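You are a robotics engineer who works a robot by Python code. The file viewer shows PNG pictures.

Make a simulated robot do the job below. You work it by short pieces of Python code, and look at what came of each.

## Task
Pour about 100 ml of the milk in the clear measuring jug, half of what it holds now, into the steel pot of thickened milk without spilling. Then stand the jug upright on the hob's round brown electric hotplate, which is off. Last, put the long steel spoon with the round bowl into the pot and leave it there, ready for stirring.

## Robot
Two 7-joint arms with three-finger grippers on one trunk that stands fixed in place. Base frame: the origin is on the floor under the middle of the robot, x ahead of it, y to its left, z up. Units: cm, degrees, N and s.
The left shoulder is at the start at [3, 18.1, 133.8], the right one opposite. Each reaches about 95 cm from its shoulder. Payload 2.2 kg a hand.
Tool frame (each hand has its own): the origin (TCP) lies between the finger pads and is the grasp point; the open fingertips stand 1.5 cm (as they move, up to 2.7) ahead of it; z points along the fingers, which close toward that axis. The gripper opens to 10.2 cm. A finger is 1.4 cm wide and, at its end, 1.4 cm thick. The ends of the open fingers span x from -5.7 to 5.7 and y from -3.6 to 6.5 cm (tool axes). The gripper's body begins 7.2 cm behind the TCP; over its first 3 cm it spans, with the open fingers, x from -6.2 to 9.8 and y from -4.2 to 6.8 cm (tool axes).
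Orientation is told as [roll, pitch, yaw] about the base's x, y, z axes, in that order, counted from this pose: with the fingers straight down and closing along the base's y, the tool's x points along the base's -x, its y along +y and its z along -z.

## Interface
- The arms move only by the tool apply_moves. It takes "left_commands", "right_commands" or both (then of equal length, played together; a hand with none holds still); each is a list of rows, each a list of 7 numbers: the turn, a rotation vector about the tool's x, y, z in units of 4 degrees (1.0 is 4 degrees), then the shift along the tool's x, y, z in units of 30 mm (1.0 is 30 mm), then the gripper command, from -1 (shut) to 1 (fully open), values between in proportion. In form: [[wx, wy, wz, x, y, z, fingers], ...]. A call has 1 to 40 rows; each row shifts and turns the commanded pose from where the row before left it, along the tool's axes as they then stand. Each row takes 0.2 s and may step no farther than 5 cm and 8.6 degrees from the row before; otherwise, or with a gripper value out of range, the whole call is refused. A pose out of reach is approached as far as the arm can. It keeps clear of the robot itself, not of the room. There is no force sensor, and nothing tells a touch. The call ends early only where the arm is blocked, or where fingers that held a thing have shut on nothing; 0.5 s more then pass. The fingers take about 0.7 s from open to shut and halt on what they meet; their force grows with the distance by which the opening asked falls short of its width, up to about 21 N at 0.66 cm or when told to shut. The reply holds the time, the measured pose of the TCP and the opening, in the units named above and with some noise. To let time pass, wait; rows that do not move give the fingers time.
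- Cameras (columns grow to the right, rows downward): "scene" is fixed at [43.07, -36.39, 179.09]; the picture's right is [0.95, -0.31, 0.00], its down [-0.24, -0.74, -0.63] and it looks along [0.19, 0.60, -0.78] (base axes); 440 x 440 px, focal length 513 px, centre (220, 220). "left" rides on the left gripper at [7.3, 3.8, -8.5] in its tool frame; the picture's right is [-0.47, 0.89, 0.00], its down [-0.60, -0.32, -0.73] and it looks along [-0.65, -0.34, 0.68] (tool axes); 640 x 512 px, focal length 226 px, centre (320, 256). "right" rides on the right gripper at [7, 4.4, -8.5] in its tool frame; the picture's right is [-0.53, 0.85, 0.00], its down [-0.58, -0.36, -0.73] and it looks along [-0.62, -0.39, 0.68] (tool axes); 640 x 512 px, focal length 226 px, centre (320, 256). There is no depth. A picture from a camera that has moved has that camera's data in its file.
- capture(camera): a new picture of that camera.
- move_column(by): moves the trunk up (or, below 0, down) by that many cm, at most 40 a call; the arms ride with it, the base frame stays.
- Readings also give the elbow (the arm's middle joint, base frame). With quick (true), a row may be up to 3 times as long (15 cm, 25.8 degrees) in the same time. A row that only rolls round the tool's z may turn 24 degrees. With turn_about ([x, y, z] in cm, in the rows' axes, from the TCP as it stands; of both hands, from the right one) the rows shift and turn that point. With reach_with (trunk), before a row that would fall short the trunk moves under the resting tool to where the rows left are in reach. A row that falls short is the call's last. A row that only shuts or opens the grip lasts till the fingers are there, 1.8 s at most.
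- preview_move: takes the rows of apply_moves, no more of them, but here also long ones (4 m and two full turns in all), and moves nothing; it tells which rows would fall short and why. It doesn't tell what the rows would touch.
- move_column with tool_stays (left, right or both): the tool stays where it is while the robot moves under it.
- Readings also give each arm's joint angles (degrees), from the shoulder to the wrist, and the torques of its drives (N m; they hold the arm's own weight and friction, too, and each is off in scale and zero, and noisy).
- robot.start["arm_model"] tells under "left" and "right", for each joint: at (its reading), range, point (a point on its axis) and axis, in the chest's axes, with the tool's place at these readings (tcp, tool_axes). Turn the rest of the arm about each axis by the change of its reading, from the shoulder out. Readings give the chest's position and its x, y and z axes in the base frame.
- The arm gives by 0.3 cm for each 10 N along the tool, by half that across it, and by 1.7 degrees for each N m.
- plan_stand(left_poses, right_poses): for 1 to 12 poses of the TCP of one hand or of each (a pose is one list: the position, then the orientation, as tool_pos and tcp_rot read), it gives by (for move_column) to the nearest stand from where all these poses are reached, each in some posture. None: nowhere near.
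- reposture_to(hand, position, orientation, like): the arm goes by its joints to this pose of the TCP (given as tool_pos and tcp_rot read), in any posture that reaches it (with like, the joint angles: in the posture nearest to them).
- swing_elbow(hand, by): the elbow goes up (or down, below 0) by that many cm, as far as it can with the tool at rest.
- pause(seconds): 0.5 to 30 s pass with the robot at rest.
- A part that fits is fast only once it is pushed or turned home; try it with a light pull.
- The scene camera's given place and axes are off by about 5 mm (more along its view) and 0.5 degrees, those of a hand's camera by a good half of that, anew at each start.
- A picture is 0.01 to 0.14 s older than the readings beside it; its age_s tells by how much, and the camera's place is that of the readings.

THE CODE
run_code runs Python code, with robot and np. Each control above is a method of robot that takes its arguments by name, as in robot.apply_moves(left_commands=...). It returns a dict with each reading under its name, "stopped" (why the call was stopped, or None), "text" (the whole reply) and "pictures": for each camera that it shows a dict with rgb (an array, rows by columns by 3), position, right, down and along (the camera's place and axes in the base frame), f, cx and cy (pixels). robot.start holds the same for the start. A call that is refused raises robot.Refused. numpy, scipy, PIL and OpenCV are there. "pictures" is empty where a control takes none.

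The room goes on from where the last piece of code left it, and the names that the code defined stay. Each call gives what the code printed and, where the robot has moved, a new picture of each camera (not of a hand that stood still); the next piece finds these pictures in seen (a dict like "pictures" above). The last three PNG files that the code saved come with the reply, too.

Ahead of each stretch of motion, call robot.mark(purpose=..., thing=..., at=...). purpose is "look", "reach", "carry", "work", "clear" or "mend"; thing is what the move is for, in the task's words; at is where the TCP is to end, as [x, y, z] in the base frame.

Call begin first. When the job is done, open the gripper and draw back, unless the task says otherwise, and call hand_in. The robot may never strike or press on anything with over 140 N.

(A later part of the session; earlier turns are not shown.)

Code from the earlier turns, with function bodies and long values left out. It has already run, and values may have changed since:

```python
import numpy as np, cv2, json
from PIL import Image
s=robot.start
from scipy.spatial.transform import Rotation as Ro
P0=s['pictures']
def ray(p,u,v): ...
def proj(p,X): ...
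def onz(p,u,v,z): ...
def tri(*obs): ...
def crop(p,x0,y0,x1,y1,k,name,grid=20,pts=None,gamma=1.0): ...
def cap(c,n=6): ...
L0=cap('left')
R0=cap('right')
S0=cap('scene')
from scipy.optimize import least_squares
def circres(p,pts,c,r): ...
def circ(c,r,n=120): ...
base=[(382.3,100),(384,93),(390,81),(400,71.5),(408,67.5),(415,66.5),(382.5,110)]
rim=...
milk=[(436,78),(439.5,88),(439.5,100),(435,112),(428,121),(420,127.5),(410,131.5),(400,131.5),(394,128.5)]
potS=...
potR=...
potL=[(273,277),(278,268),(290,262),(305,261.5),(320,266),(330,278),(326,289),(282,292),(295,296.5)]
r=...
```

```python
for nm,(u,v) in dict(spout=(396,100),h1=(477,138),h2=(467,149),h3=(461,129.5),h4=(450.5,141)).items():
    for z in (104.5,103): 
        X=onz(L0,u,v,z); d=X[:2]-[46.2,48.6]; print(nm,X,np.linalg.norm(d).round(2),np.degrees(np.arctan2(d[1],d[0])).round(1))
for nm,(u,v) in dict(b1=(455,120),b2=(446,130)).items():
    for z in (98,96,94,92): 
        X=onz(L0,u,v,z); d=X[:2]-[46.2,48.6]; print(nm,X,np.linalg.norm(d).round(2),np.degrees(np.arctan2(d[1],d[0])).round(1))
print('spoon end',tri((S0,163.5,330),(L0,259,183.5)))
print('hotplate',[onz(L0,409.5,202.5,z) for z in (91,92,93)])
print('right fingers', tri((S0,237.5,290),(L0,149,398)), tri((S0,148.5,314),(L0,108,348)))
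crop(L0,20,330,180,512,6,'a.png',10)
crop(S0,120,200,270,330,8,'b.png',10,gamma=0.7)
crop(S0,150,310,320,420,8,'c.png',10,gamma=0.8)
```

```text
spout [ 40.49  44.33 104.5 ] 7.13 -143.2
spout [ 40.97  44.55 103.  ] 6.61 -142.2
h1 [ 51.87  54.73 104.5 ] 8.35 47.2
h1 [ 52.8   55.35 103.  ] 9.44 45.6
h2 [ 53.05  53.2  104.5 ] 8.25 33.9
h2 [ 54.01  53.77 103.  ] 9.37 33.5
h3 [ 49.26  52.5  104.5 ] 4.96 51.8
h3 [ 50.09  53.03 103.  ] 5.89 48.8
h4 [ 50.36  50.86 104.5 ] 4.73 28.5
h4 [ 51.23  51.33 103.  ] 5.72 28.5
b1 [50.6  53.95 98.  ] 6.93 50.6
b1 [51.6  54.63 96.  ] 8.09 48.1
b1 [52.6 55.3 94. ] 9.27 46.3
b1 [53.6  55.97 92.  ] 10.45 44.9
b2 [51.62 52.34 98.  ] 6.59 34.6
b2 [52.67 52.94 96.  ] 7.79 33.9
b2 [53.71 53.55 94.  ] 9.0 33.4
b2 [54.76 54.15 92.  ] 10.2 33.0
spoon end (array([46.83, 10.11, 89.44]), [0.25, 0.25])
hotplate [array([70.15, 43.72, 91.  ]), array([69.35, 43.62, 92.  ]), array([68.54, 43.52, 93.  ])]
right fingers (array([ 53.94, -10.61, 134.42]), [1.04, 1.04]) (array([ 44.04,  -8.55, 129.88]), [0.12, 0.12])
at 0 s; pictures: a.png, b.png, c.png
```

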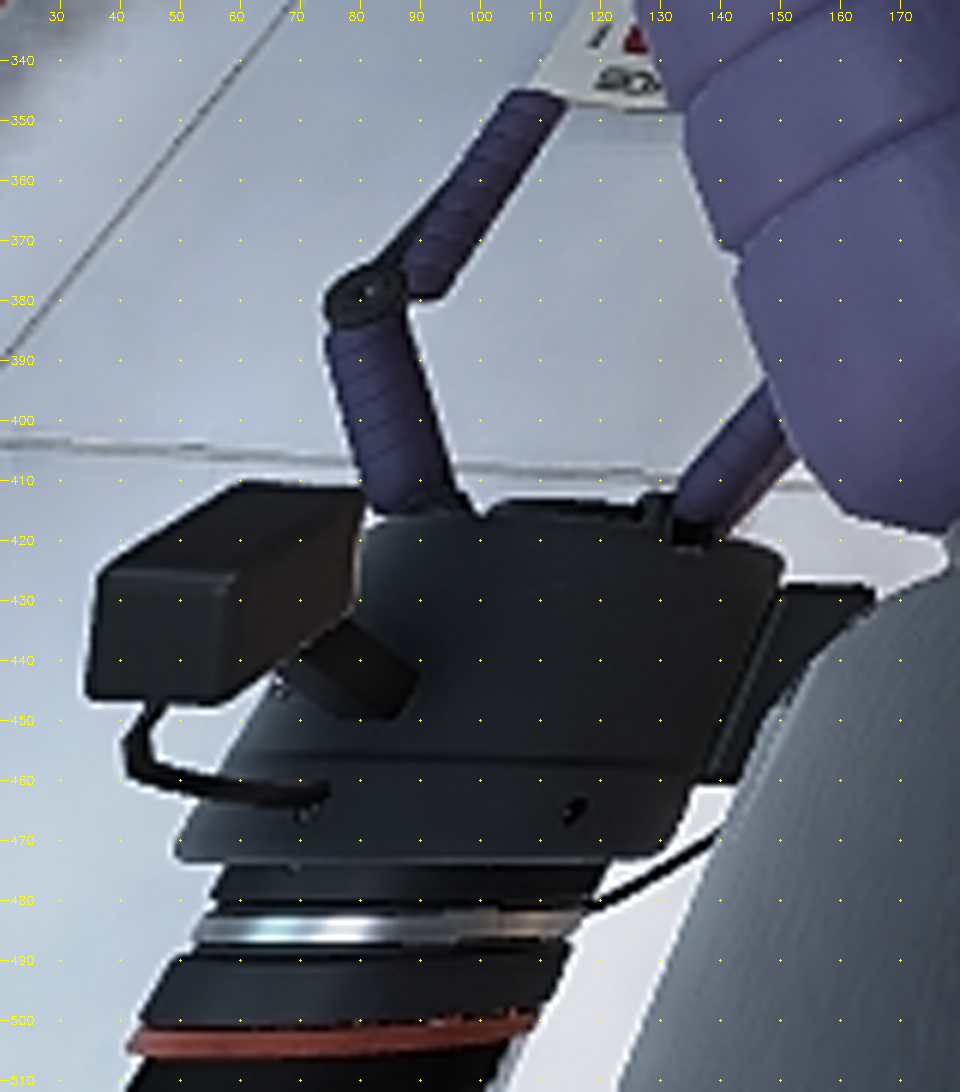

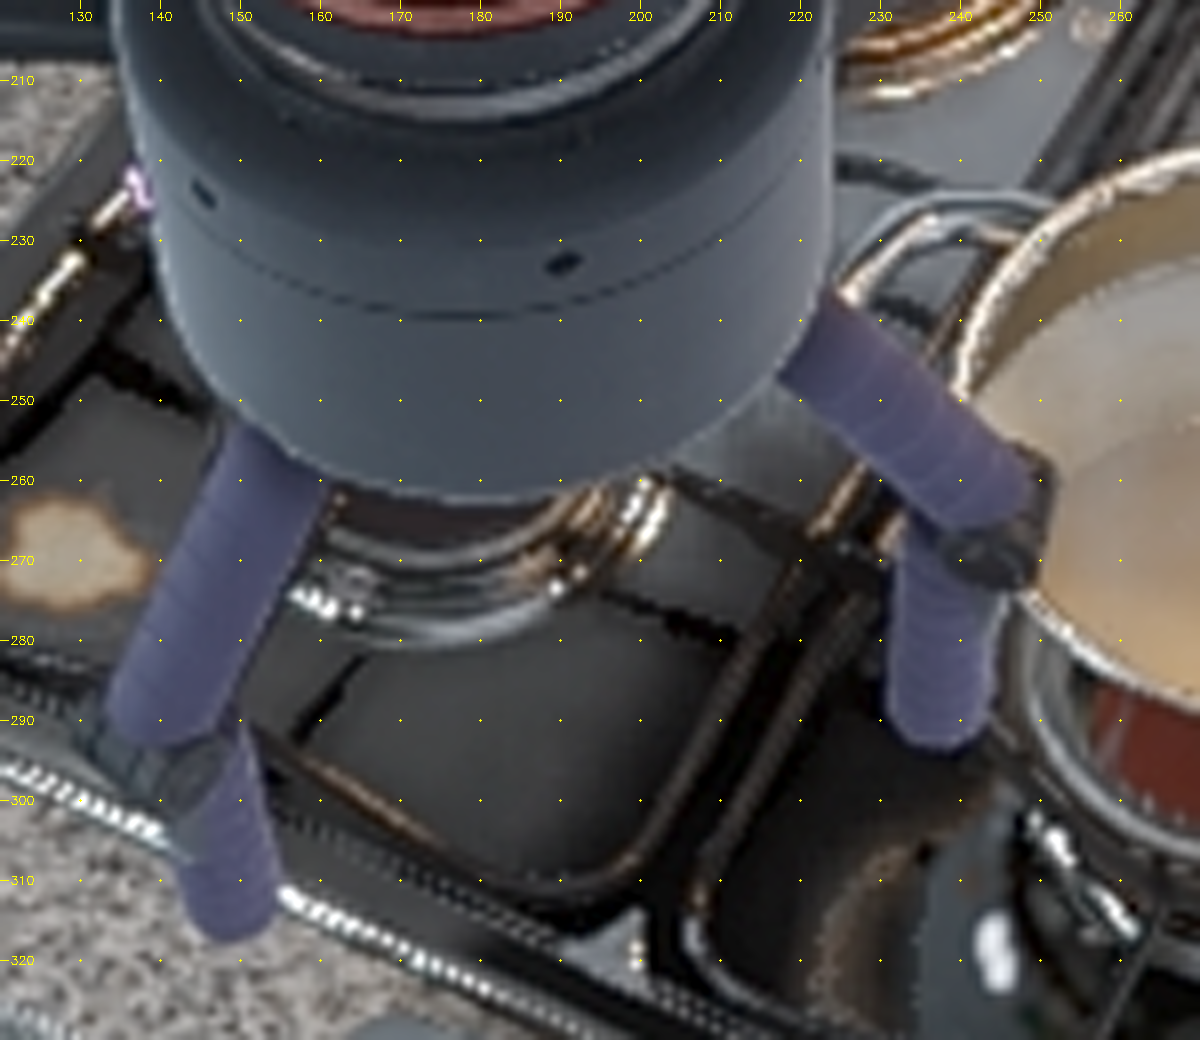

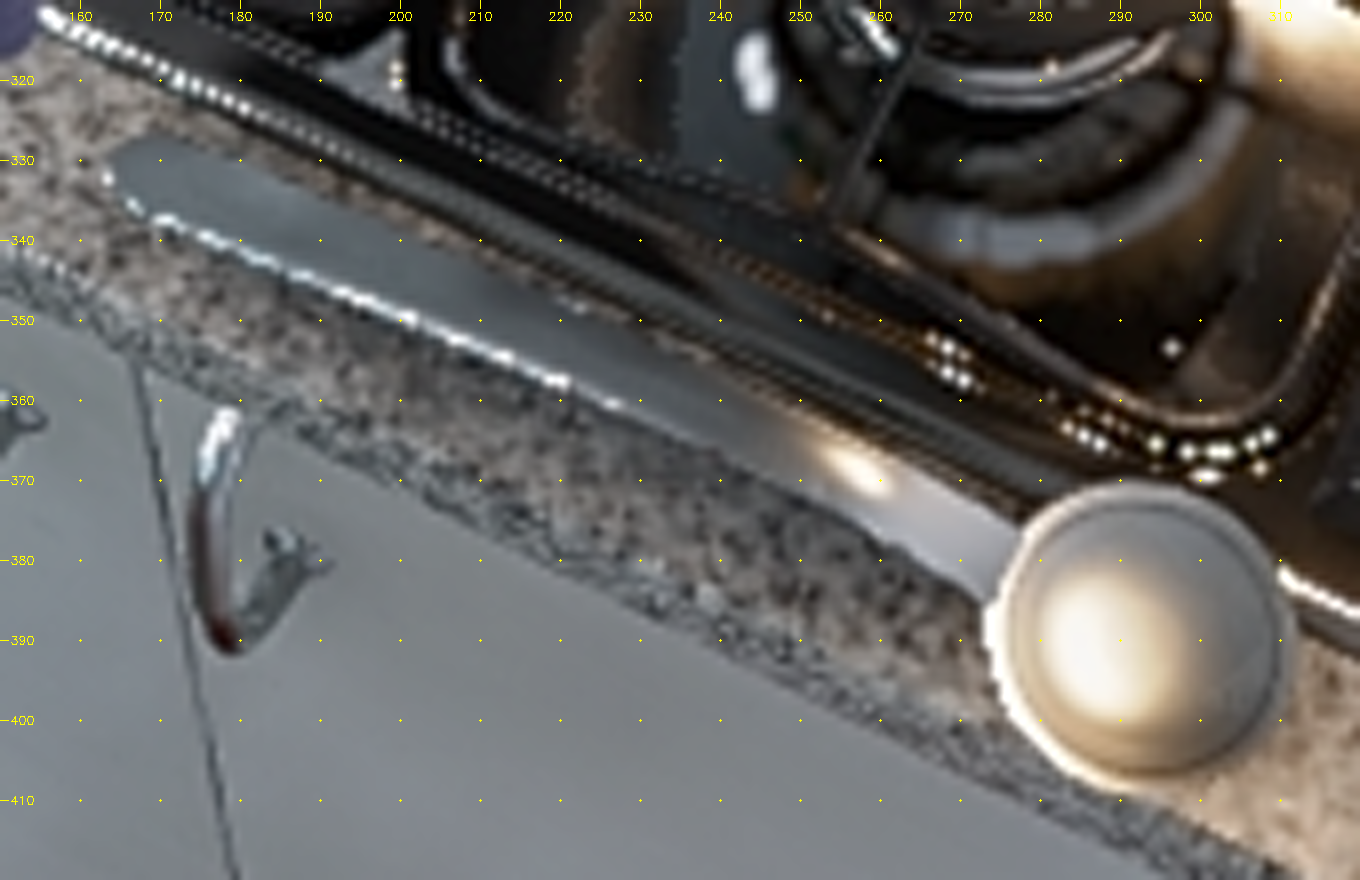

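```python
from scipy.spatial.transform import Slerp
from scipy.interpolate import CubicSpline, PchipInterpolator
RD=np.diag([-1.,1,-1])
def Rrpy(r): return Ro.from_euler('xyz',r,degrees=True).as_matrix()@RD
def rpy(R): return Ro.from_matrix(R@RD).as_euler('xyz',degrees=True)
def rot(ax,deg):
    ax=np.array(ax,float); return Ro.from_rotvec(ax/np.linalg.norm(ax)*np.radians(deg)).as_matrix()
def hd(a): return np.array([np.cos(np.radians(a)),np.sin(np.radians(a)),0])
EZ=np.array([0,0,1.])
last=dict(s)
AM=s['arm_model']
def fk(h,q,dz=0):
    m=AM[h]; T=np.eye(4); pts=[]
    for i in range(7):
        p=np.array(m['point'][i]); pts.append((T@np.r_[p,1])[:3])
        R=rot(m['axis'][i],q[i]-m['at'][i]); A=np.eye(4);A[:3,:3]=R;A[:3,3]=p-R@p; T=T@A
    pts.append((T@np.r_[m['tcp'],1])[:3])
    C=np.array(last['chest axes']).T; c=np.array(last['chest position'])+[0,0,dz]
    return np.array(pts)@C.T+c, C@T[:3,:3]@np.array(m['tool_axes']).T
def ik(h,p,R,q0=None,dz=0):
    m=AM[h]; q0=np.array(last[h+'_joint angles'] if q0 is None else q0,float); rg=np.array(m['range'])
    def f(q):
        P,Q=fk(h,q,dz); return np.r_[P[-1]-p,20*Ro.from_matrix(Q@R.T).as_rotvec(),0.002*(q-q0),0.003*(q[2]-20)]
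    r=least_squares(f,np.clip(q0,rg[:,0]+.1,rg[:,1]-.1),bounds=(rg[:,0],rg[:,1]))
    return r.x,np.linalg.norm(r.fun[:6])
def pose(h): return np.array(last[h+'_tool_pos'],float),Rrpy(last[h+'_tcp_rot'])
def gcmd(w): return float(np.clip(w/10.2*2-1,-1,1))
def torows(start,poses,g):
    p,R=start; rows=[]
    gs=np.broadcast_to(g,(len(poses),))
    for (p2,R2),gi in zip(poses,gs):
        rows.append([*map(float,np.degrees(Ro.from_matrix(R.T@R2).as_rotvec())/4),*map(float,R.T@(p2-p)/3),float(gi)]); p,R=p2,R2
    return rows
def ease(n):
    t=np.arange(1,n+1)/n; return t*t*(3-2*t)
def path(way,n,ts=None):
    P=np.array([w[0] for w in way],float); Rs=Ro.from_matrix([w[1] for w in way])
    if ts is None:
        d=np.linalg.norm(np.diff(P,axis=0),axis=1); a=np.degrees((Rs[:-1].inv()*Rs[1:]).magnitude())
        ts=np.r_[0,np.cumsum(np.hypot(d,a*0.35))]; ts/=ts[-1]
    f=PchipInterpolator(ts,P); rv=PchipInterpolator(ts,(Rs[0].inv()*Rs).as_rotvec())
    return [(f(t),(Rs[0]*Ro.from_rotvec(rv(t))).as_matrix()) for t in ease(n)]
def chk(rows):
    a=np.array(rows); return 'rows %d max turn %.1f max step %.1f'%(len(a),np.linalg.norm(a[:,:3],axis=1).max()*4,np.linalg.norm(a[:,3:6],axis=1).max()*3)
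def go(h,poses,g):
    global last
    rows=torows(pose(h),poses,g); print(chk(rows))
    r=robot.apply_moves(**{h+'_commands':rows}); last={**last,**r}
    print(r['stopped'],{k:v for k,v in r.items() if k.startswith(h) or k in('time_s','chest position')}); return r
print(fk('left',s['left_joint angles'])[0],fk('right',s['right_joint angles'])[0])
def drawarm(img,h,q,k,col,dz=0):
    P,R=fk(h,q,dz)
    seg=[(P[1],P[2],7),(P[2],P[3],7),(P[3],P[4],6),(P[4],P[5],5),(P[5],P[7]-7.2*R[:,2],4.5)]
    for a,b,r in seg:
        for t in np.linspace(0,1,6):
            X=a+(b-a)*t; z=(X-S0['position'])@S0['along']
            if z>3: cv2.circle(img,tuple((proj(S0,X)*k).astype(int).tolist()),int(513*r/z*k),col,1)
    for a in (90,210,330):
        cv2.circle(img,tuple((proj(S0,P[7]+R@(5.8*hd(a)))*k).astype(int).tolist()),6,col,-1)
    cv2.circle(img,tuple((proj(S0,P[7]+R@[7,4.4,-9.5])*k).astype(int).tolist()),25,col,2)
img=cv2.resize(S0['rgb'],None,fx=2,fy=2)
for p,y,col in (([54,-14,116],75,(255,0,0)),([48,-10,112],15,(0,255,255))):
    q,e=ik('right',np.array(p),Rrpy([0,0,y]));print(q,e,fk('right',q)[0][3]);drawarm(img,'right',q,2,col)
Image.fromarray(img).save('a.png')
print('utensil holder',onz(S0,56,50,104),'dark',onz(S0,20,204,90),onz(S0,0,222,90),'rest',onz(S0,70,247,91),onz(S0,8,232,91))
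```

```text
[[  3.06  12.32 118.08]
 [  3.05  18.06 133.82]
 [ -2.56  22.99 150.98]
 [  1.72  30.27 168.12]
 [ 13.13  32.64 167.17]
 [ 34.78  34.52 158.22]
 [ 34.78  34.51 151.22]
 [ 34.78  34.51 135.37]] [[  3.06 -12.44 118.08]
 [  3.05 -18.19 133.81]
 [  7.82 -22.43 151.41]
 [ 20.77 -21.6  165.43]
 [ 31.11 -16.34 163.98]
 [ 48.86  -4.57 154.03]
 [ 48.87  -4.56 147.03]
 [ 48.89  -4.57 131.18]]
[ -6.34  27.64  20.43  89.55 -27.27  48.06 -49.24] 0.0016590826718336394 [ 28.05 -24.58 159.44]
[-10.15  25.4   24.7   99.36 -32.51  38.89  22.18] 0.0005722670074660225 [ 27.5  -22.99 159.74]
utensil holder [ 38.59  87.54 104.  ] dark [22.86 50.5  90.  ] [18.24 46.44 90.  ] rest [32.29 33.98 91.  ] [20.03 42.11 91.  ]
at 0 s; pictures: a.png
```

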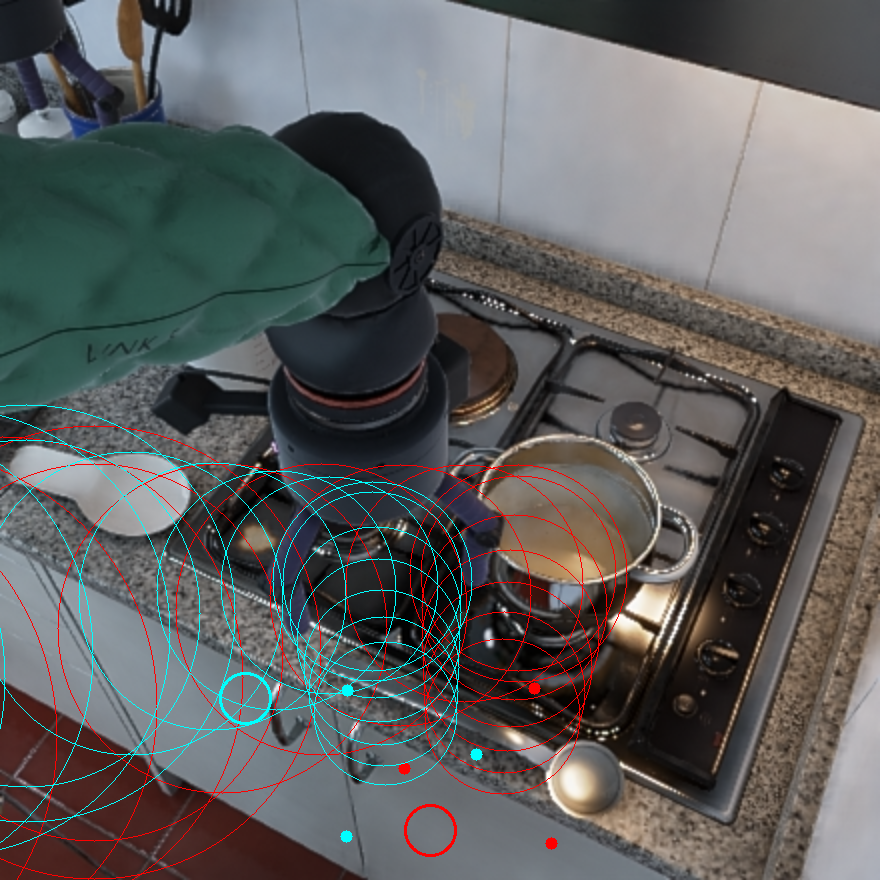

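```python
tgt=(np.array([48,-10,112.]),Rrpy([0,0,16]))
ps=path([pose('right'),tgt],9)
print(robot.preview_move(right_commands=torows(pose('right'),ps,gcmd(5.5)))['text'])
robot.mark(purpose='reach',thing='long steel spoon with the round bowl',at=[48,-10,112])
r=go('right',ps,gcmd(5.5))
S1=cap('scene');R1=cap('right')
crop(S1,70,90,190,220,9,'a.png',10)
crop(S1,0,0,300,260,4,'b.png',20)
```

```text
every row is in reach
rows 9 max turn 2.7 max step 3.3
None {'time_s': 2.9, 'right_tool_pos': [47.99, -9.96, 112.13], 'right_tcp_rot': [-0.1, -0.1, 15.8], 'right_width': 5.24, 'right_joint angles': [-10.1, 21.0, 31.5, 95.7, -31.8, 39.9, 20.4], 'right_joint torques': [-5.67, -17.52, -13.64, -5.37, 0.1, 0.04, -0.01], 'right_elbow': [26.43, -23.16, 159.64], "right joints allow a turn about the tool's z of": [150.0, -190.0], 'chest position': [0.36, 0.03, 133.68]}
at 3 s; pictures: scene, right, a.png, b.png
```

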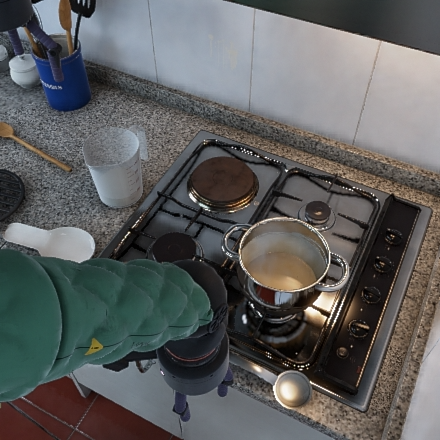

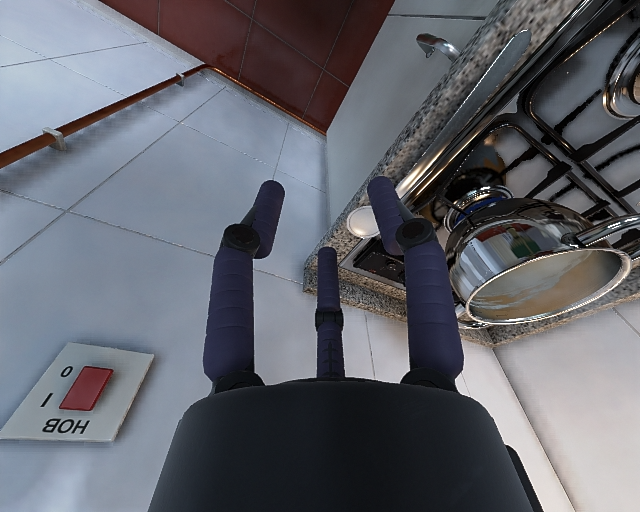

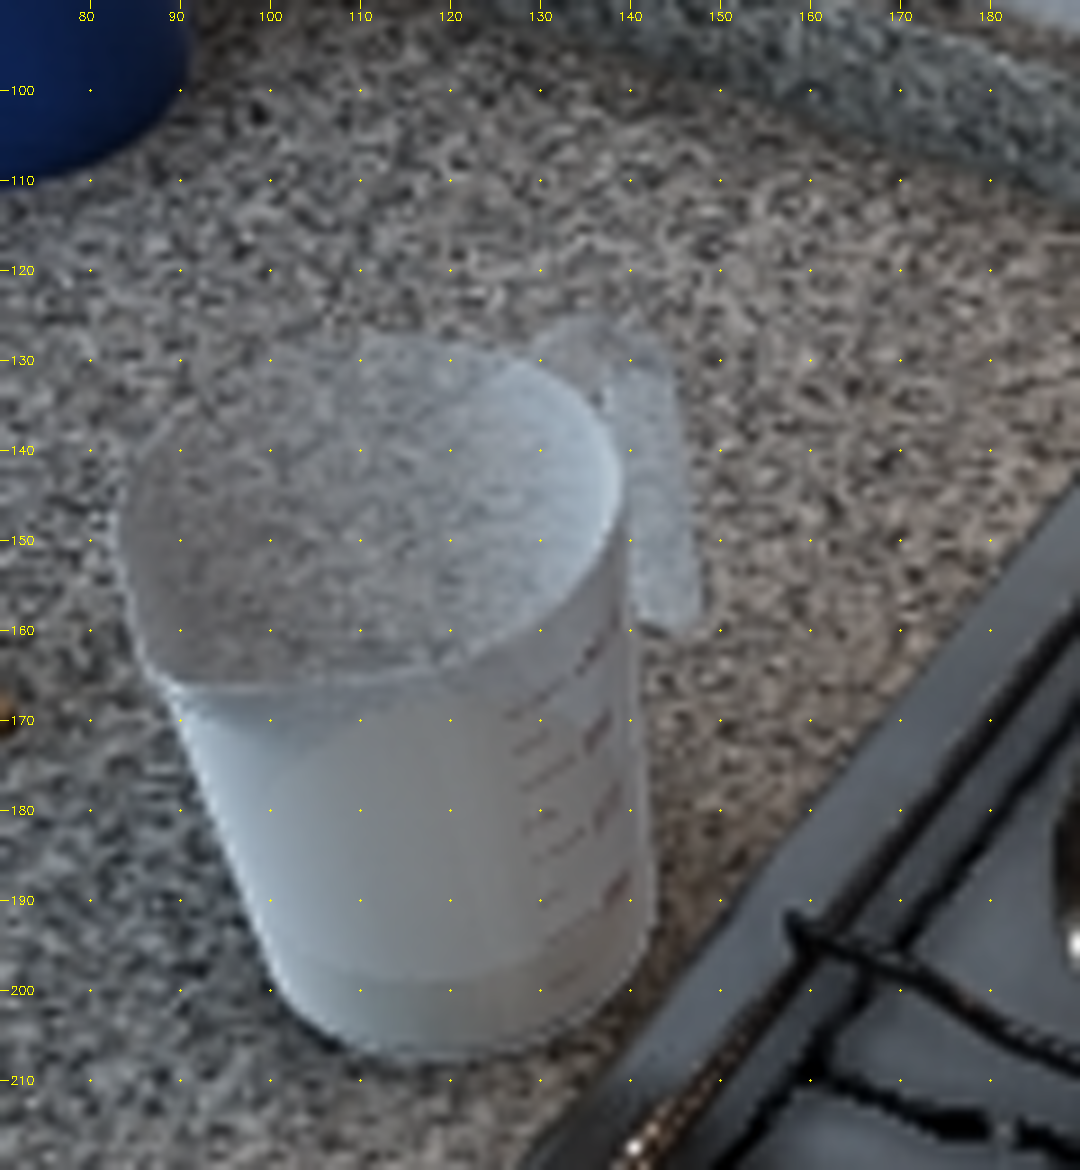

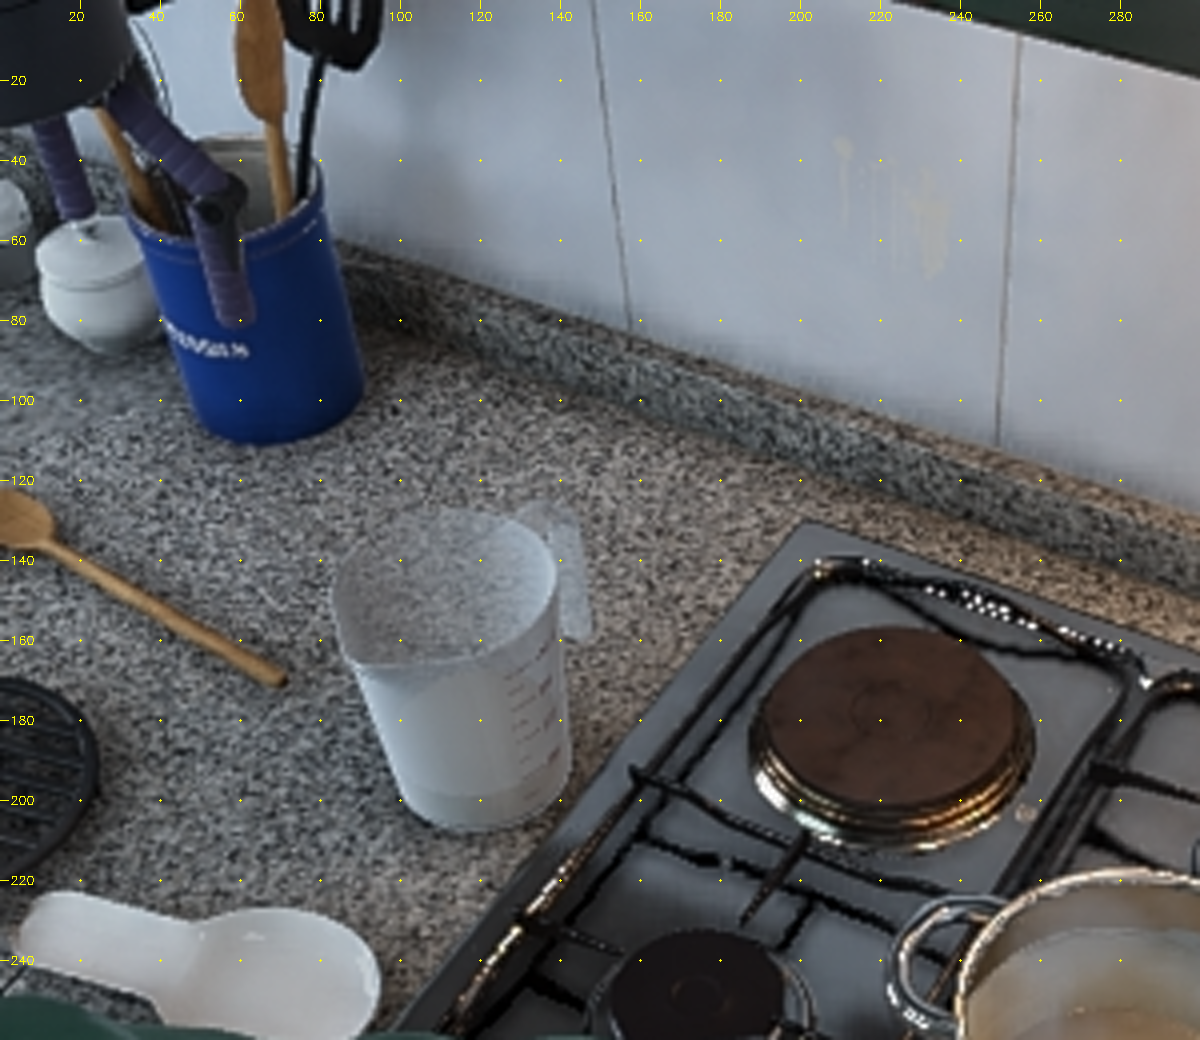

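```python
def rectify(p,z,x0=10,x1=115,y0=-25,y1=95,k=8):
    xs=x0+(np.arange(int((x1-x0)*k))+.5)/k; ys=y1-(np.arange(int((y1-y0)*k))+.5)/k
    X,Y=np.meshgrid(xs,ys); W=np.stack([X,Y,0*X+z],-1); uv=proj(p,W)-0.5
    uv[((W-p['position'])@p['along'])<1]=-10
    return cv2.remap(p['rgb'],uv[...,0].astype(np.float32),uv[...,1].astype(np.float32),cv2.INTER_CUBIC)
Image.fromarray(np.hstack([rectify(S1,89.5),rectify(L0,89.5)])).save('a.png')
Image.fromarray(np.hstack([rectify(R0,89.5),rectify(R1,89.5)])).save('b.png')
crop(R1,330,0,640,340,4,'c.png',20)
L0['tool']=(np.array(s['left_tool_pos']),Rrpy(s['left_tcp_rot']))
print(L0['tool'][1].T@(L0['position']-L0['tool'][0]),[L0['tool'][1].T@L0[k] for k in('right','down','along')])
p,R=pose('right');print(R.T@(R1['position']-p),[(R.T@R1[k]).round(4).tolist() for k in('right','down','along')])
```

```text
[ 7.34  3.72 -8.54] [array([-0.47,  0.88,  0.  ]), array([-0.6 , -0.32, -0.73]), array([-0.65, -0.34,  0.68])]
[ 7.14  4.27 -8.46] [[-0.5353, 0.8447, 0.0007], [-0.5777, -0.3656, -0.7299], [-0.6162, -0.3911, 0.6837]]
at 3 s; pictures: a.png, b.png, c.png
```

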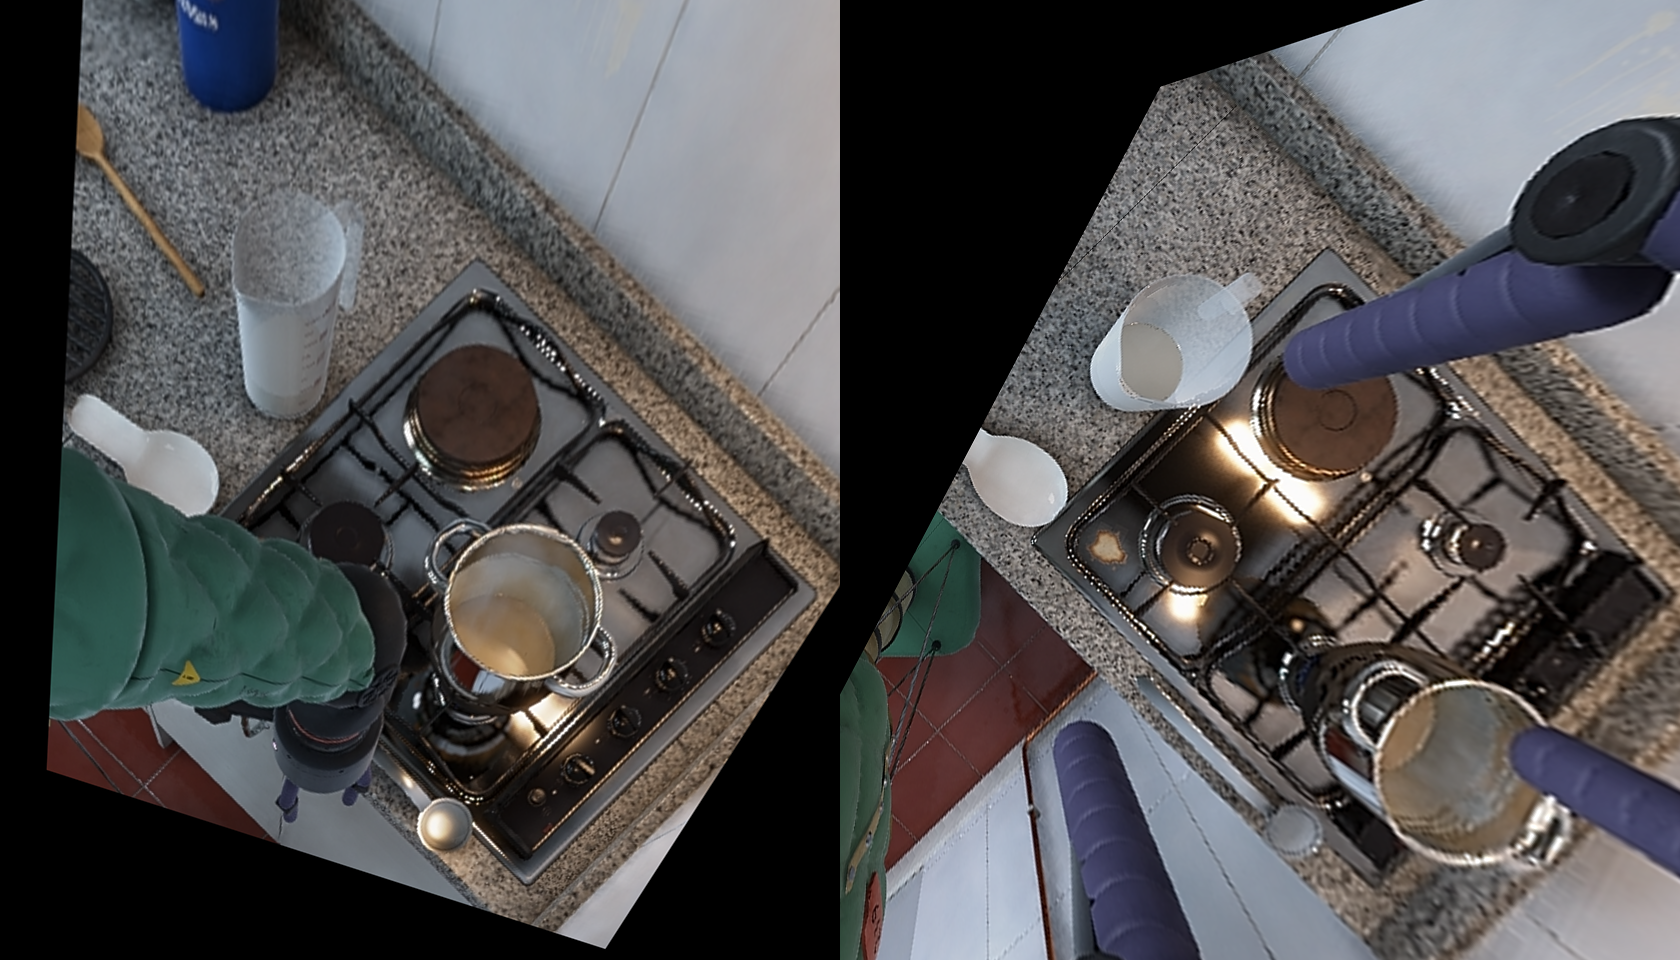

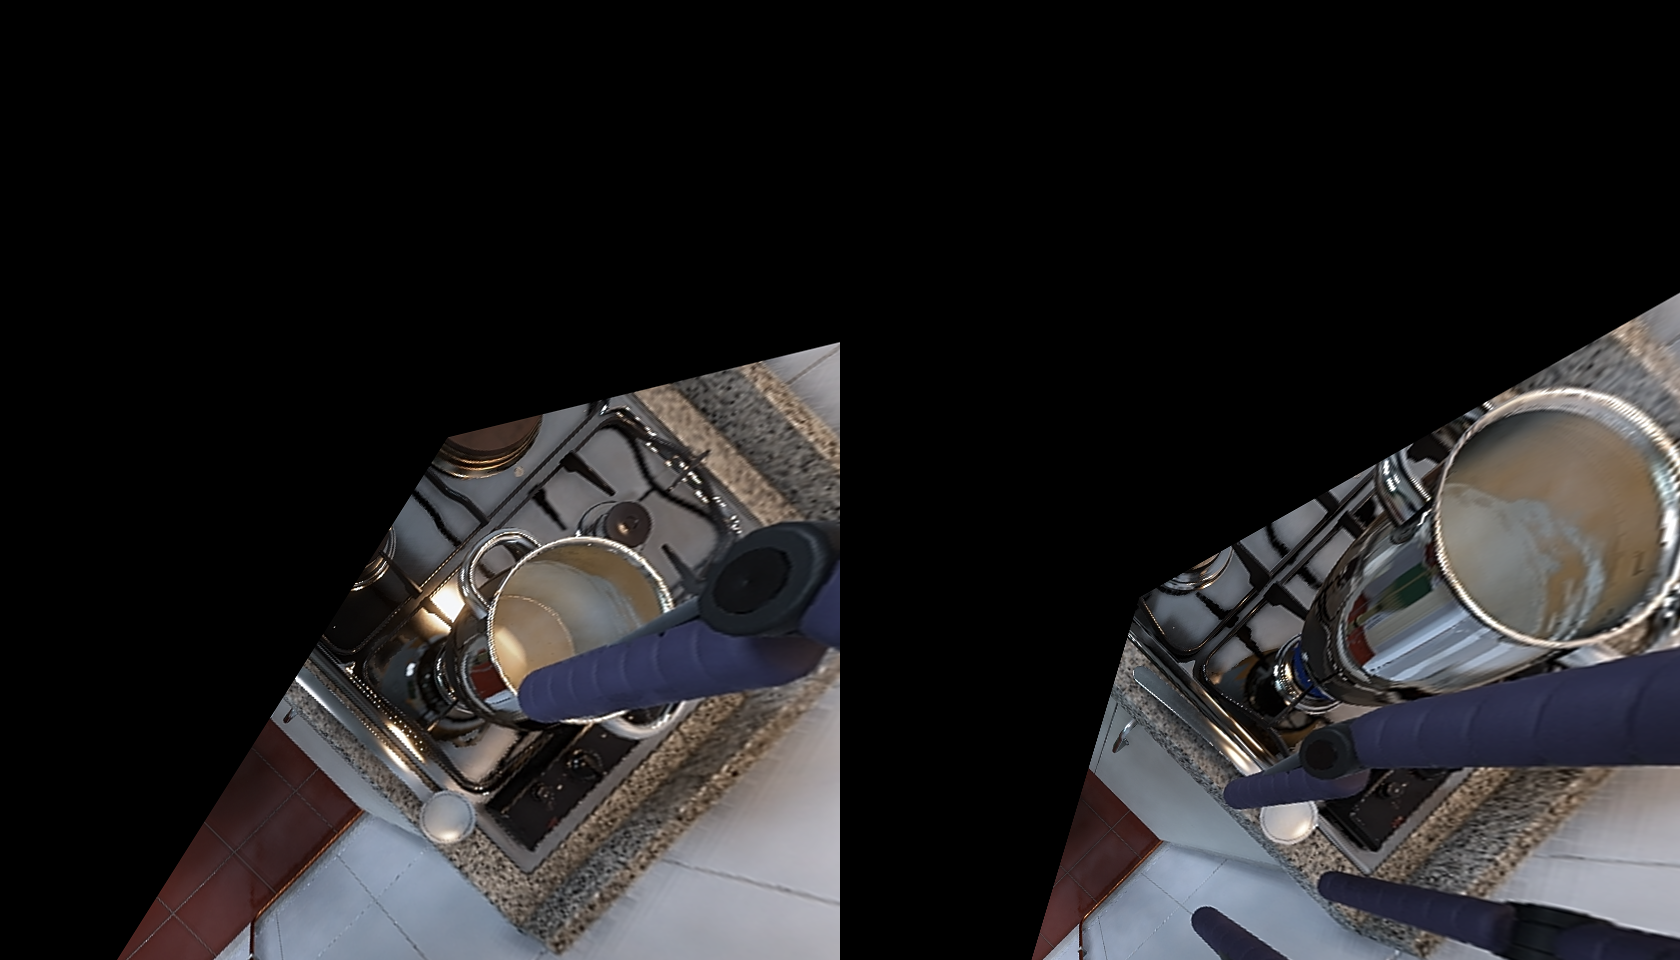

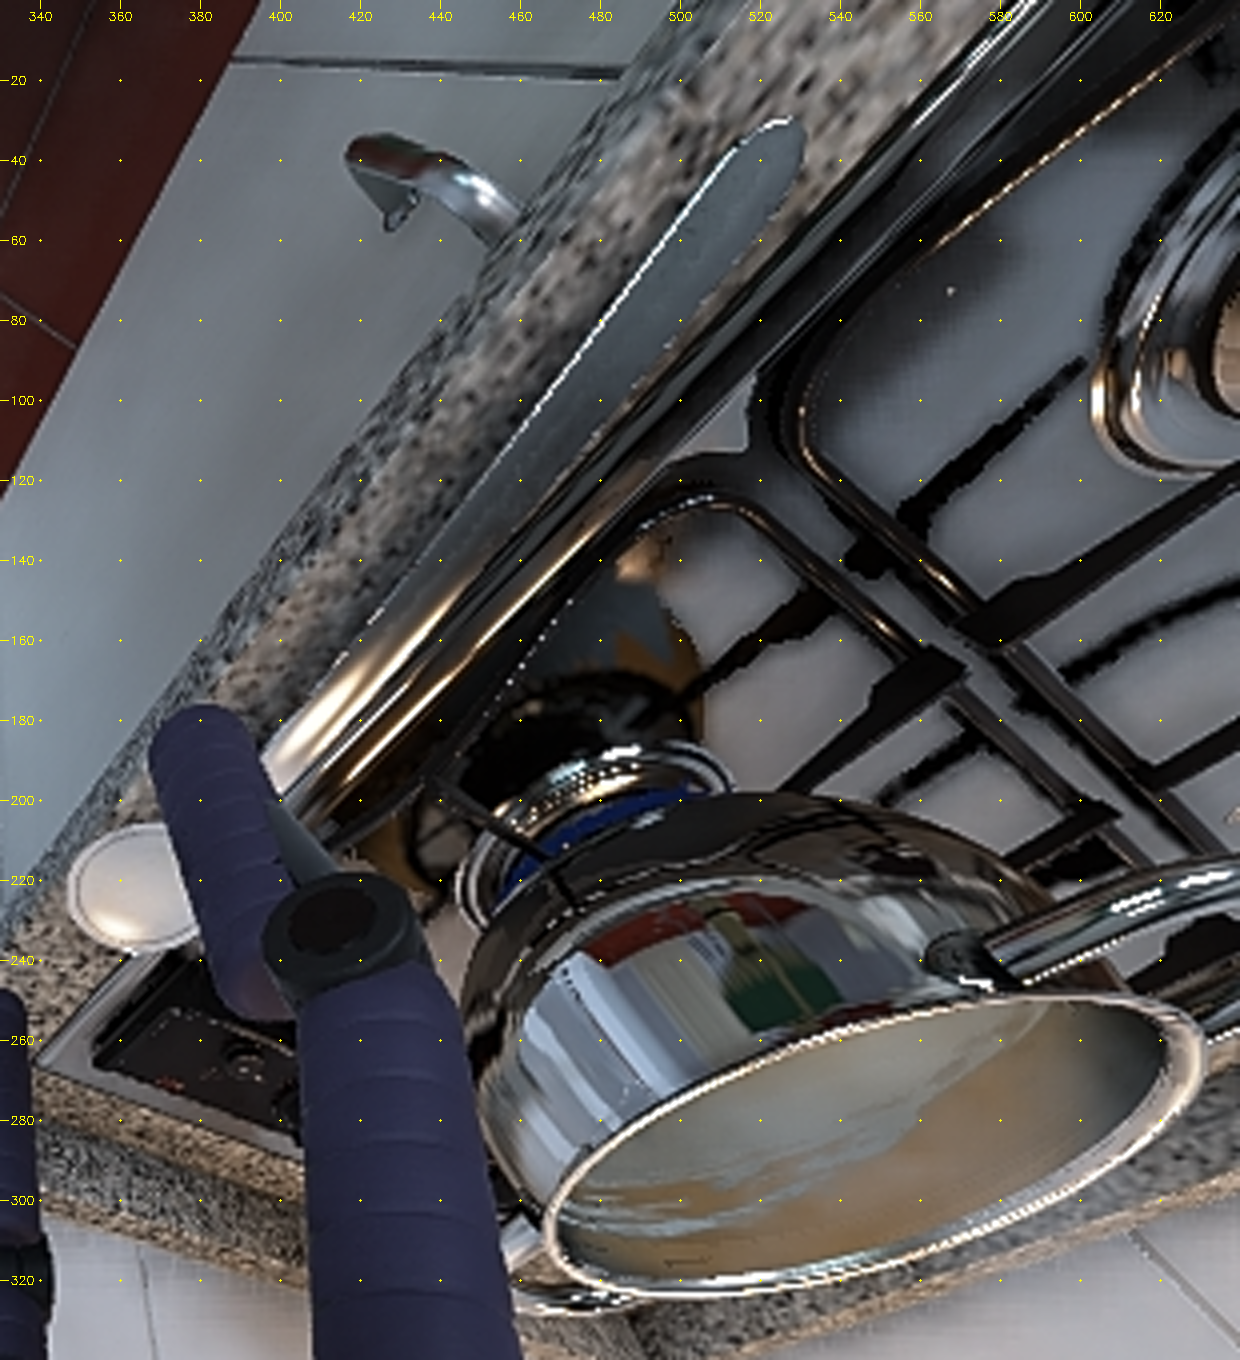

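```python
V={'S0':(S0,'S'),'S1':(S1,'S'),'L0':(L0,'L'),'R0':(R0,'R'),'R1':(R1,'R')}
CAL={'S':np.zeros(6),'L':np.zeros(6),'R':np.zeros(6)}
def corr(p,c):
    M=np.array([p['right'],p['down'],p['along']]).T; q=dict(p)
    q['position']=p['position']+M@c[:3]; M=M@Ro.from_rotvec(np.radians(c[3:6])).as_matrix()
    q['right'],q['down'],q['along']=M.T; return q
def C(n): return corr(V[n][0],CAL[V[n][1]])
def bp(im,s1=1.2,s2=5):
    g=cv2.cvtColor(im,cv2.COLOR_RGB2GRAY).astype(np.float32); g=np.log(g+20); return cv2.GaussianBlur(g,(0,0),s1)-cv2.GaussianBlur(g,(0,0),s2)
def gmatch(a,b,pts,z,half=2.0,srch=2.0,k=10,th=0.5):
    A,B=C(a),C(b); out=[]
    for x,y in pts:
        ua,ub=proj(A,[x,y,z]),proj(B,[x,y,z])
        if not(5<ua[0]<A['cx']*2-5 and 5<ua[1]<A['cy']*2-5 and 5<ub[0]<B['cx']*2-5 and 5<ub[1]<B['cy']*2-5): continue
        h=half+srch; ia=bp(rectify(A,z,x-h,x+h+1e-6,y-h-1e-6,y+h,k)); ib=bp(rectify(B,z,x-h,x+h+1e-6,y-h-1e-6,y+h,k)); m=int(srch*k)
        t=ia[m:-m,m:-m]
        gx,gy=np.gradient(t); ev=np.linalg.eigvalsh([[np.mean(gx*gx),np.mean(gx*gy)],[np.mean(gx*gy),np.mean(gy*gy)]])
        if t.std()<0.02 or ev[0]/ev[1]<0.2 or np.mean(t**4)/np.mean(t**2)**2>5: continue
        cc=cv2.matchTemplate(ib,t,cv2.TM_CCOEFF_NORMED); j,i=np.unravel_index(cc.argmax(),cc.shape)
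        if cc[j,i]<th or min(i,j)<1 or j>cc.shape[0]-2 or i>cc.shape[1]-2: continue
        di=(cc[j,i-1]-cc[j,i+1])/2/(cc[j,i-1]-2*cc[j,i]+cc[j,i+1]); dj=(cc[j-1,i]-cc[j+1,i])/2/(cc[j-1,i]-2*cc[j,i]+cc[j+1,i])
        dx,dy=(i+di-m)/k,-(j+dj-m)/k
        out.append((a,ua,b,proj(B,[x+dx,y+dy,z]),(round(x,1),round(y,1),round(float(dx),2),round(float(dy),2),round(float(cc[j,i]),2))))
    return out
U=hd(-45);W=hd(45);O=np.array([33.8,27.2,0])
gp=[tuple((O+u*U+v*W)[:2]) for u in np.arange(-35,-2,4.) for v in np.arange(-3,52,4.)]+[tuple((O+u*U-3.5*W)[:2]) for u in np.arange(0,64,3.)]+[tuple((O+62.5*U+v*W)[:2]) for v in np.arange(0,52,4.)]+[tuple((O+u*U+52.5*W)[:2]) for u in np.arange(0,64,4.)]
GM=[]
for a,b in (('S1','L0'),('S0','L0'),('S0','R0'),('S0','R1'),('R0','R1'),('L0','R1'),('L0','R0')):
    m=gmatch(a,b,gp,89.5); print(a,b,len(m),[tuple(map(float,x[4])) for x in m][:40]); GM+=m
```

```text
S1 L0 44 [(46.5, 72.5, 0.91, 1.65, 0.57), (49.4, 75.3, 0.97, 1.65, 0.79), (52.2, 78.1, 1.05, 1.72, 0.78), (43.7, 64.0, 0.79, 1.43, 0.86), (46.5, 66.8, 0.87, 1.52, 0.82), (52.2, 72.5, 1.02, 1.59, 0.8), (55.0, 75.3, 1.11, 1.66, 0.77), (32.4, 47.0, 0.54, 1.15, 0.52), (35.2, 49.8, 0.58, 1.18, 0.86), (38.0, 52.7, 0.61, 1.21, 0.79), (43.7, 58.3, 0.78, 1.38, 0.76), (46.5, 61.1, 0.82, 1.35, 0.83), (49.4, 64.0, 0.88, 1.39, 0.86), (55.0, 69.6, 1.08, 1.54, 0.69), (57.8, 72.5, 1.12, 1.57, 0.83), (32.4, 41.3, 0.74, -0.9, 0.64), (35.2, 44.2, 0.54, 1.1, 0.92), (38.0, 47.0, 0.59, 1.14, 0.89), (55.0, 64.0, 1.02, 1.33, 0.7), (57.8, 66.8, 1.1, 1.47, 0.82), (60.7, 69.6, 1.15, 1.48, 0.84), (35.2, 38.5, 1.07, -1.25, 0.79), (38.0, 41.3, 0.55, 1.04, 0.9), (40.9, 44.2, 0.62, 1.08, 0.93), (57.8, 61.1, 1.03, 1.3, 0.88), (60.7, 64.0, 1.1, 1.36, 0.87), (63.5, 66.8, 1.2, 1.41, 0.87), (38.0, 35.7, 1.11, -1.44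, 0.58), (40.9, 38.5, 0.58, 0.96, 0.92), (43.7, 41.3, 0.66, 0.99, 0.9), (55.0, 52.7, 0.92, 1.12, 0.82), (60.7, 58.3, 1.1, 1.22, 0.57), (63.5, 61.1, 1.17, 1.29, 0.88), (66.3, 64.0, 1.23, 1.31, 0.85), (69.5, -13.5, 0.66, -0.13, 0.61), (71.6, -15.6, 0.71, -0.23, 0.74), (70.9, 64.3, 1.35, 1.36, 0.81), (73.8, 61.5, 1.36, 1.23, 0.74), (76.6, 58.7, 1.43, 1.22, 0.68), (87.9, 47.4, 1.6, 0.81, 0.71)]
S0 L0 25 [(32.4, 47.0, 0.54, 1.15, 0.52), (35.2, 49.8, 0.57, 1.18, 0.68), (32.4, 41.3, 0.74, -0.9, 0.63), (35.2, 44.2, 0.53, 1.08, 0.55), (35.2, 38.5, 1.07, -1.25, 0.79), (38.0, 41.3, 0.54, 1.02, 0.58), (29.6, 27.2, 0.37, 0.83, 0.8), (32.4, 30.0, 1.18, -0.47, 0.7), (38.0, 35.7, 1.11, -1.44, 0.58), (40.9, 38.5, 0.58, 0.96, 0.92), (31.3, 24.7, 0.37, 0.81, 0.93), (33.4, 22.6, 0.38, 0.76, 0.9), (37.7, 18.4, 0.42, 0.68, 0.89), (39.8, 16.2, 0.42, 0.6, 0.92), (41.9, 14.1, 0.46, 0.57, 0.84), (44.1, 12.0, 0.46, 0.5, 0.78), (46.2, 9.9, 0.48, 0.42, 0.81), (69.5, -13.5, 0.66, -0.14, 0.61), (71.6, -15.6, 0.7, -0.24, 0.74), (76.6, 58.7, 1.43, 1.22, 0.68), (87.9, 47.4, 1.6, 0.81, 0.71), (90.7, 44.5, 1.68, 0.74, 0.78), (93.6, 41.7, 1.68, 0.65, 0.77), (96.4, 38.9, 1.72, 0.58, 0.66), (102.0, 33.2, 1.86, 0.37, 0.76)]
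S0 R0 16 [(61.0, -5.0, 0.12, 1.17, 0.67), (63.1, -7.1, 0.31, 1.07, 0.66), (69.5, -13.5, 0.11, 1.33, 0.9), (71.6, -15.6, 0.1, 1.33, 0.94), (78.0, -17.0, 0.03, 1.32, 0.66), (80.8, -14.2, 0.03, 1.32, 0.64), (83.7, -11.3, 0.03, 1.31, 0.72), (86.5, -8.5, 0.03, 1.33, 0.59), (89.3, -5.7, 0.04, 1.32, 0.73), (95.0, -0.0, 0.08, 1.3, 0.69), (97.8, 2.8, 0.04, 1.26, 0.66), (93.6, 41.7, 0.31, 1.51, 0.79), (96.4, 38.9, 0.23, 1.49, 0.66), (99.2, 36.0, 0.26, 1.42, 0.62), (102.0, 33.2, 0.23, 1.39, 0.83), (104.9, 30.4, 0.17, 1.36, 0.74)]
S0 R1 6 [(56.8, -0.7, 0.22, 1.52, 0.52), (69.5, -13.5, 0.01, 1.29, 0.82), (80.8, -14.2, -0.01, 1.25, 0.57), (83.7, -11.3, -0.04, 1.24, 0.71), (86.5, -8.5, -0.08, 1.24, 0.54), (89.3, -5.7, -0.01, 1.21, 0.64)]
R0 R1 9 [(48.3, 7.8, -0.03, 0.07, 0.62), (52.5, 3.5, -1.33, 1.58, 0.6), (65.3, -9.2, 0.04, -0.08, 0.72), (67.4, -11.3, -0.09, -0.07, 0.83), (83.7, -11.3, 0.02, -0.05, 0.72), (86.5, -8.5, -0.1, -0.09, 0.61), (89.3, -5.7, -0.07, -0.04, 0.64), (92.1, -2.9, 0.01, -0.04, 0.65), (110.5, 24.7, 1.33, 1.47, 0.68)]
L0 R1 1 [(69.5, -13.5, -0.6, 1.34, 0.58)]
L0 R0 6 [(69.5, -13.5, -0.54, 1.4, 0.65), (71.6, -15.6, -0.59, 1.59, 0.72), (73.8, -17.7, -0.69, 1.67, 0.64), (75.9, -19.8, -0.68, 1.68, 0.66), (78.0, -17.0, -0.86, 1.62, 0.64), (104.9, 30.4, -1.69, 1.12, 0.59)]
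at 3 s; pictures: none, as the robot has not moved
```

```python
CIRC={
 'pot':dict(x0=[69.8,10.2,105.7,8],obs={'S0':potS,'R0':potR,'L0':potL,'R1':[(466.5,307),(480,287),(500,274),(540,257),(575,248.5),(610,250),(629,262),(620,283),(590,300),(550,315),(510,322),(480,320)]}),
 'jbase':dict(x0=[46.2,48.6,89.5,5],obs={'L0':base,'S1':[(101,200),(105,204.5),(112,207.5),(120,208),(130,205.5),(138,200),(142,194)]}),
 'jrim':dict(x0=[46.2,48.6,104.5,6],obs={'L0':rim,'S1':[(82.8,149),(85,140),(112,126.5),(124,128.7),(133,133),(138,139),(139,146),(134,156),(125,162.5),(115,165.5)]}),
 'plate':dict(x0=[69.3,43.6,92.5,7.5],obs={'S1':[(190.5,180),(196,167),(208,159),(224,156.5),(240,160),(251,169),(254,180),(249,192),(236,200),(220,202),(203,198),(193,189)],'L0':[(383,205),(387,194),(398,184),(412,178.5),(386,217),(395,224),(405,225.5),(418,222),(427,217)]}),
}
PTS={} # name: {view:(u,v)}
def ba(verbose=True):
    global CAL,ZC
    names=list(CIRC); pn=list(PTS)
    x0=np.r_[CAL['S'],CAL['L'],CAL['R'],89.5,np.concatenate([CIRC[n]['x0'] for n in names]),[c for n in pn for c in tri(*[(C(v),*uv) for v,uv in PTS[n].items()])[0]]]
    def f(x,split=False):
        cal={'S':x[:6],'L':x[6:12],'R':x[12:18]}; cs={n:corr(p,cal[c]) for n,(p,c) in V.items()}
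        r0=np.r_[x[:6]/[.4,.4,.7,.4,.4,.4],x[6:12]/[.25,.25,.35,.25,.25,.25],x[12:18]/[.25,.25,.35,.25,.25,.25]]
        r1=np.array([proj(cs[b],onz(cs[a],*ua,x[18]))-ub for a,ua,b,ub,_ in GM]).ravel()/0.5
        r1=np.sign(r1)*np.sqrt(np.log1p(r1**2)) if not split else r1
        r2=[]
        for i,n in enumerate(names):
            c=x[19+4*i:23+4*i]
            for v,pts in CIRC[n]['obs'].items(): r2+=circres(cs[v],pts,c[:3],c[3])
        r3=[];o=19+4*len(names)
        for i,n in enumerate(pn):
            for v,uv in PTS[n].items(): r3+=list(proj(cs[v],x[o+3*i:o+3*i+3])-uv)
        if split: return r0,r1*.5,np.array(r2),np.array(r3)
        return np.r_[r0,r1,np.array(r2)/0.2,r3]
    r=least_squares(f,x0); x=r.x; sd=np.sqrt(np.diag(np.linalg.inv(r.jac.T@r.jac)))
    CAL={'S':x[:6],'L':x[6:12],'R':x[12:18]}; ZC=x[18]
    a,b,c,d=f(x,True); print(CAL,'zc',ZC,sd[18],'med',np.median(abs(b)),'circ rms',c.std(),d)
    for i,n in enumerate(names): CIRC[n]['x0']=x[19+4*i:23+4*i]; print(n,CIRC[n]['x0'],sd[19+4*i:23+4*i])
    o=19+4*len(names)
    for i,n in enumerate(pn): print(n,x[o+3*i:o+3*i+3])
ba()
cl,cs_=C('L0'),C('S1')
jc=CIRC['jrim']['x0']
for nm,a,b in (('top outer right',(467,149),(144.5,130)),('top outer left',(477,138),(137.5,124.5)),('bottom right',(446,130),(147,160)),('spout',(396,100),(89.5,166.5))):
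    X,e=tri((cl,*a),(cs_,*b)); d=X-jc[:3]; print(nm,X,e,d@hd(40),d@hd(130))
print('holder',onz(cs_,68,98,ZC))
```

```text
{'S': array([-0.04, -0.39,  0.33,  0.29, -0.03,  0.14]), 'L': array([ 0.14, -0.22,  0.27,  0.33,  0.13, -0.28]), 'R': array([-0.19,  0.18, -0.17, -0.12, -0.16,  0.08])} zc 89.67930134987263 0.22478555100393602 med 0.10107427148061277 circ rms 0.13614136048785436 []
pot [ 69.98  10.79 105.31   7.95] [0.15 0.16 0.21 0.04]
jbase [45.8  48.79 89.75  5.04] [0.21 0.27 0.34 0.14]
jrim [ 45.88  48.76 104.24   5.99] [0.2  0.24 0.24 0.05]
plate [69.49 44.14 91.36  7.47] [0.21 0.25 0.26 0.06]
top outer right [ 54.14  54.24 101.98] [0.0, 0.0] 9.851613787231855 -1.115595629282548
top outer left [ 52.81  55.76 102.48] [0.2, 0.2] 9.809811844607154 0.9036994451413922
bottom right [53.65 53.95 93.04] [0.04, 0.04] 9.28984360329446 -1.022782589040645
spout [ 40.51  44.61 103.64] [0.05, 0.05] -6.779616653761193 0.268591503509225
holder [38.5  88.4  89.68]
at 3 s; pictures: none, as the robot has not moved
```

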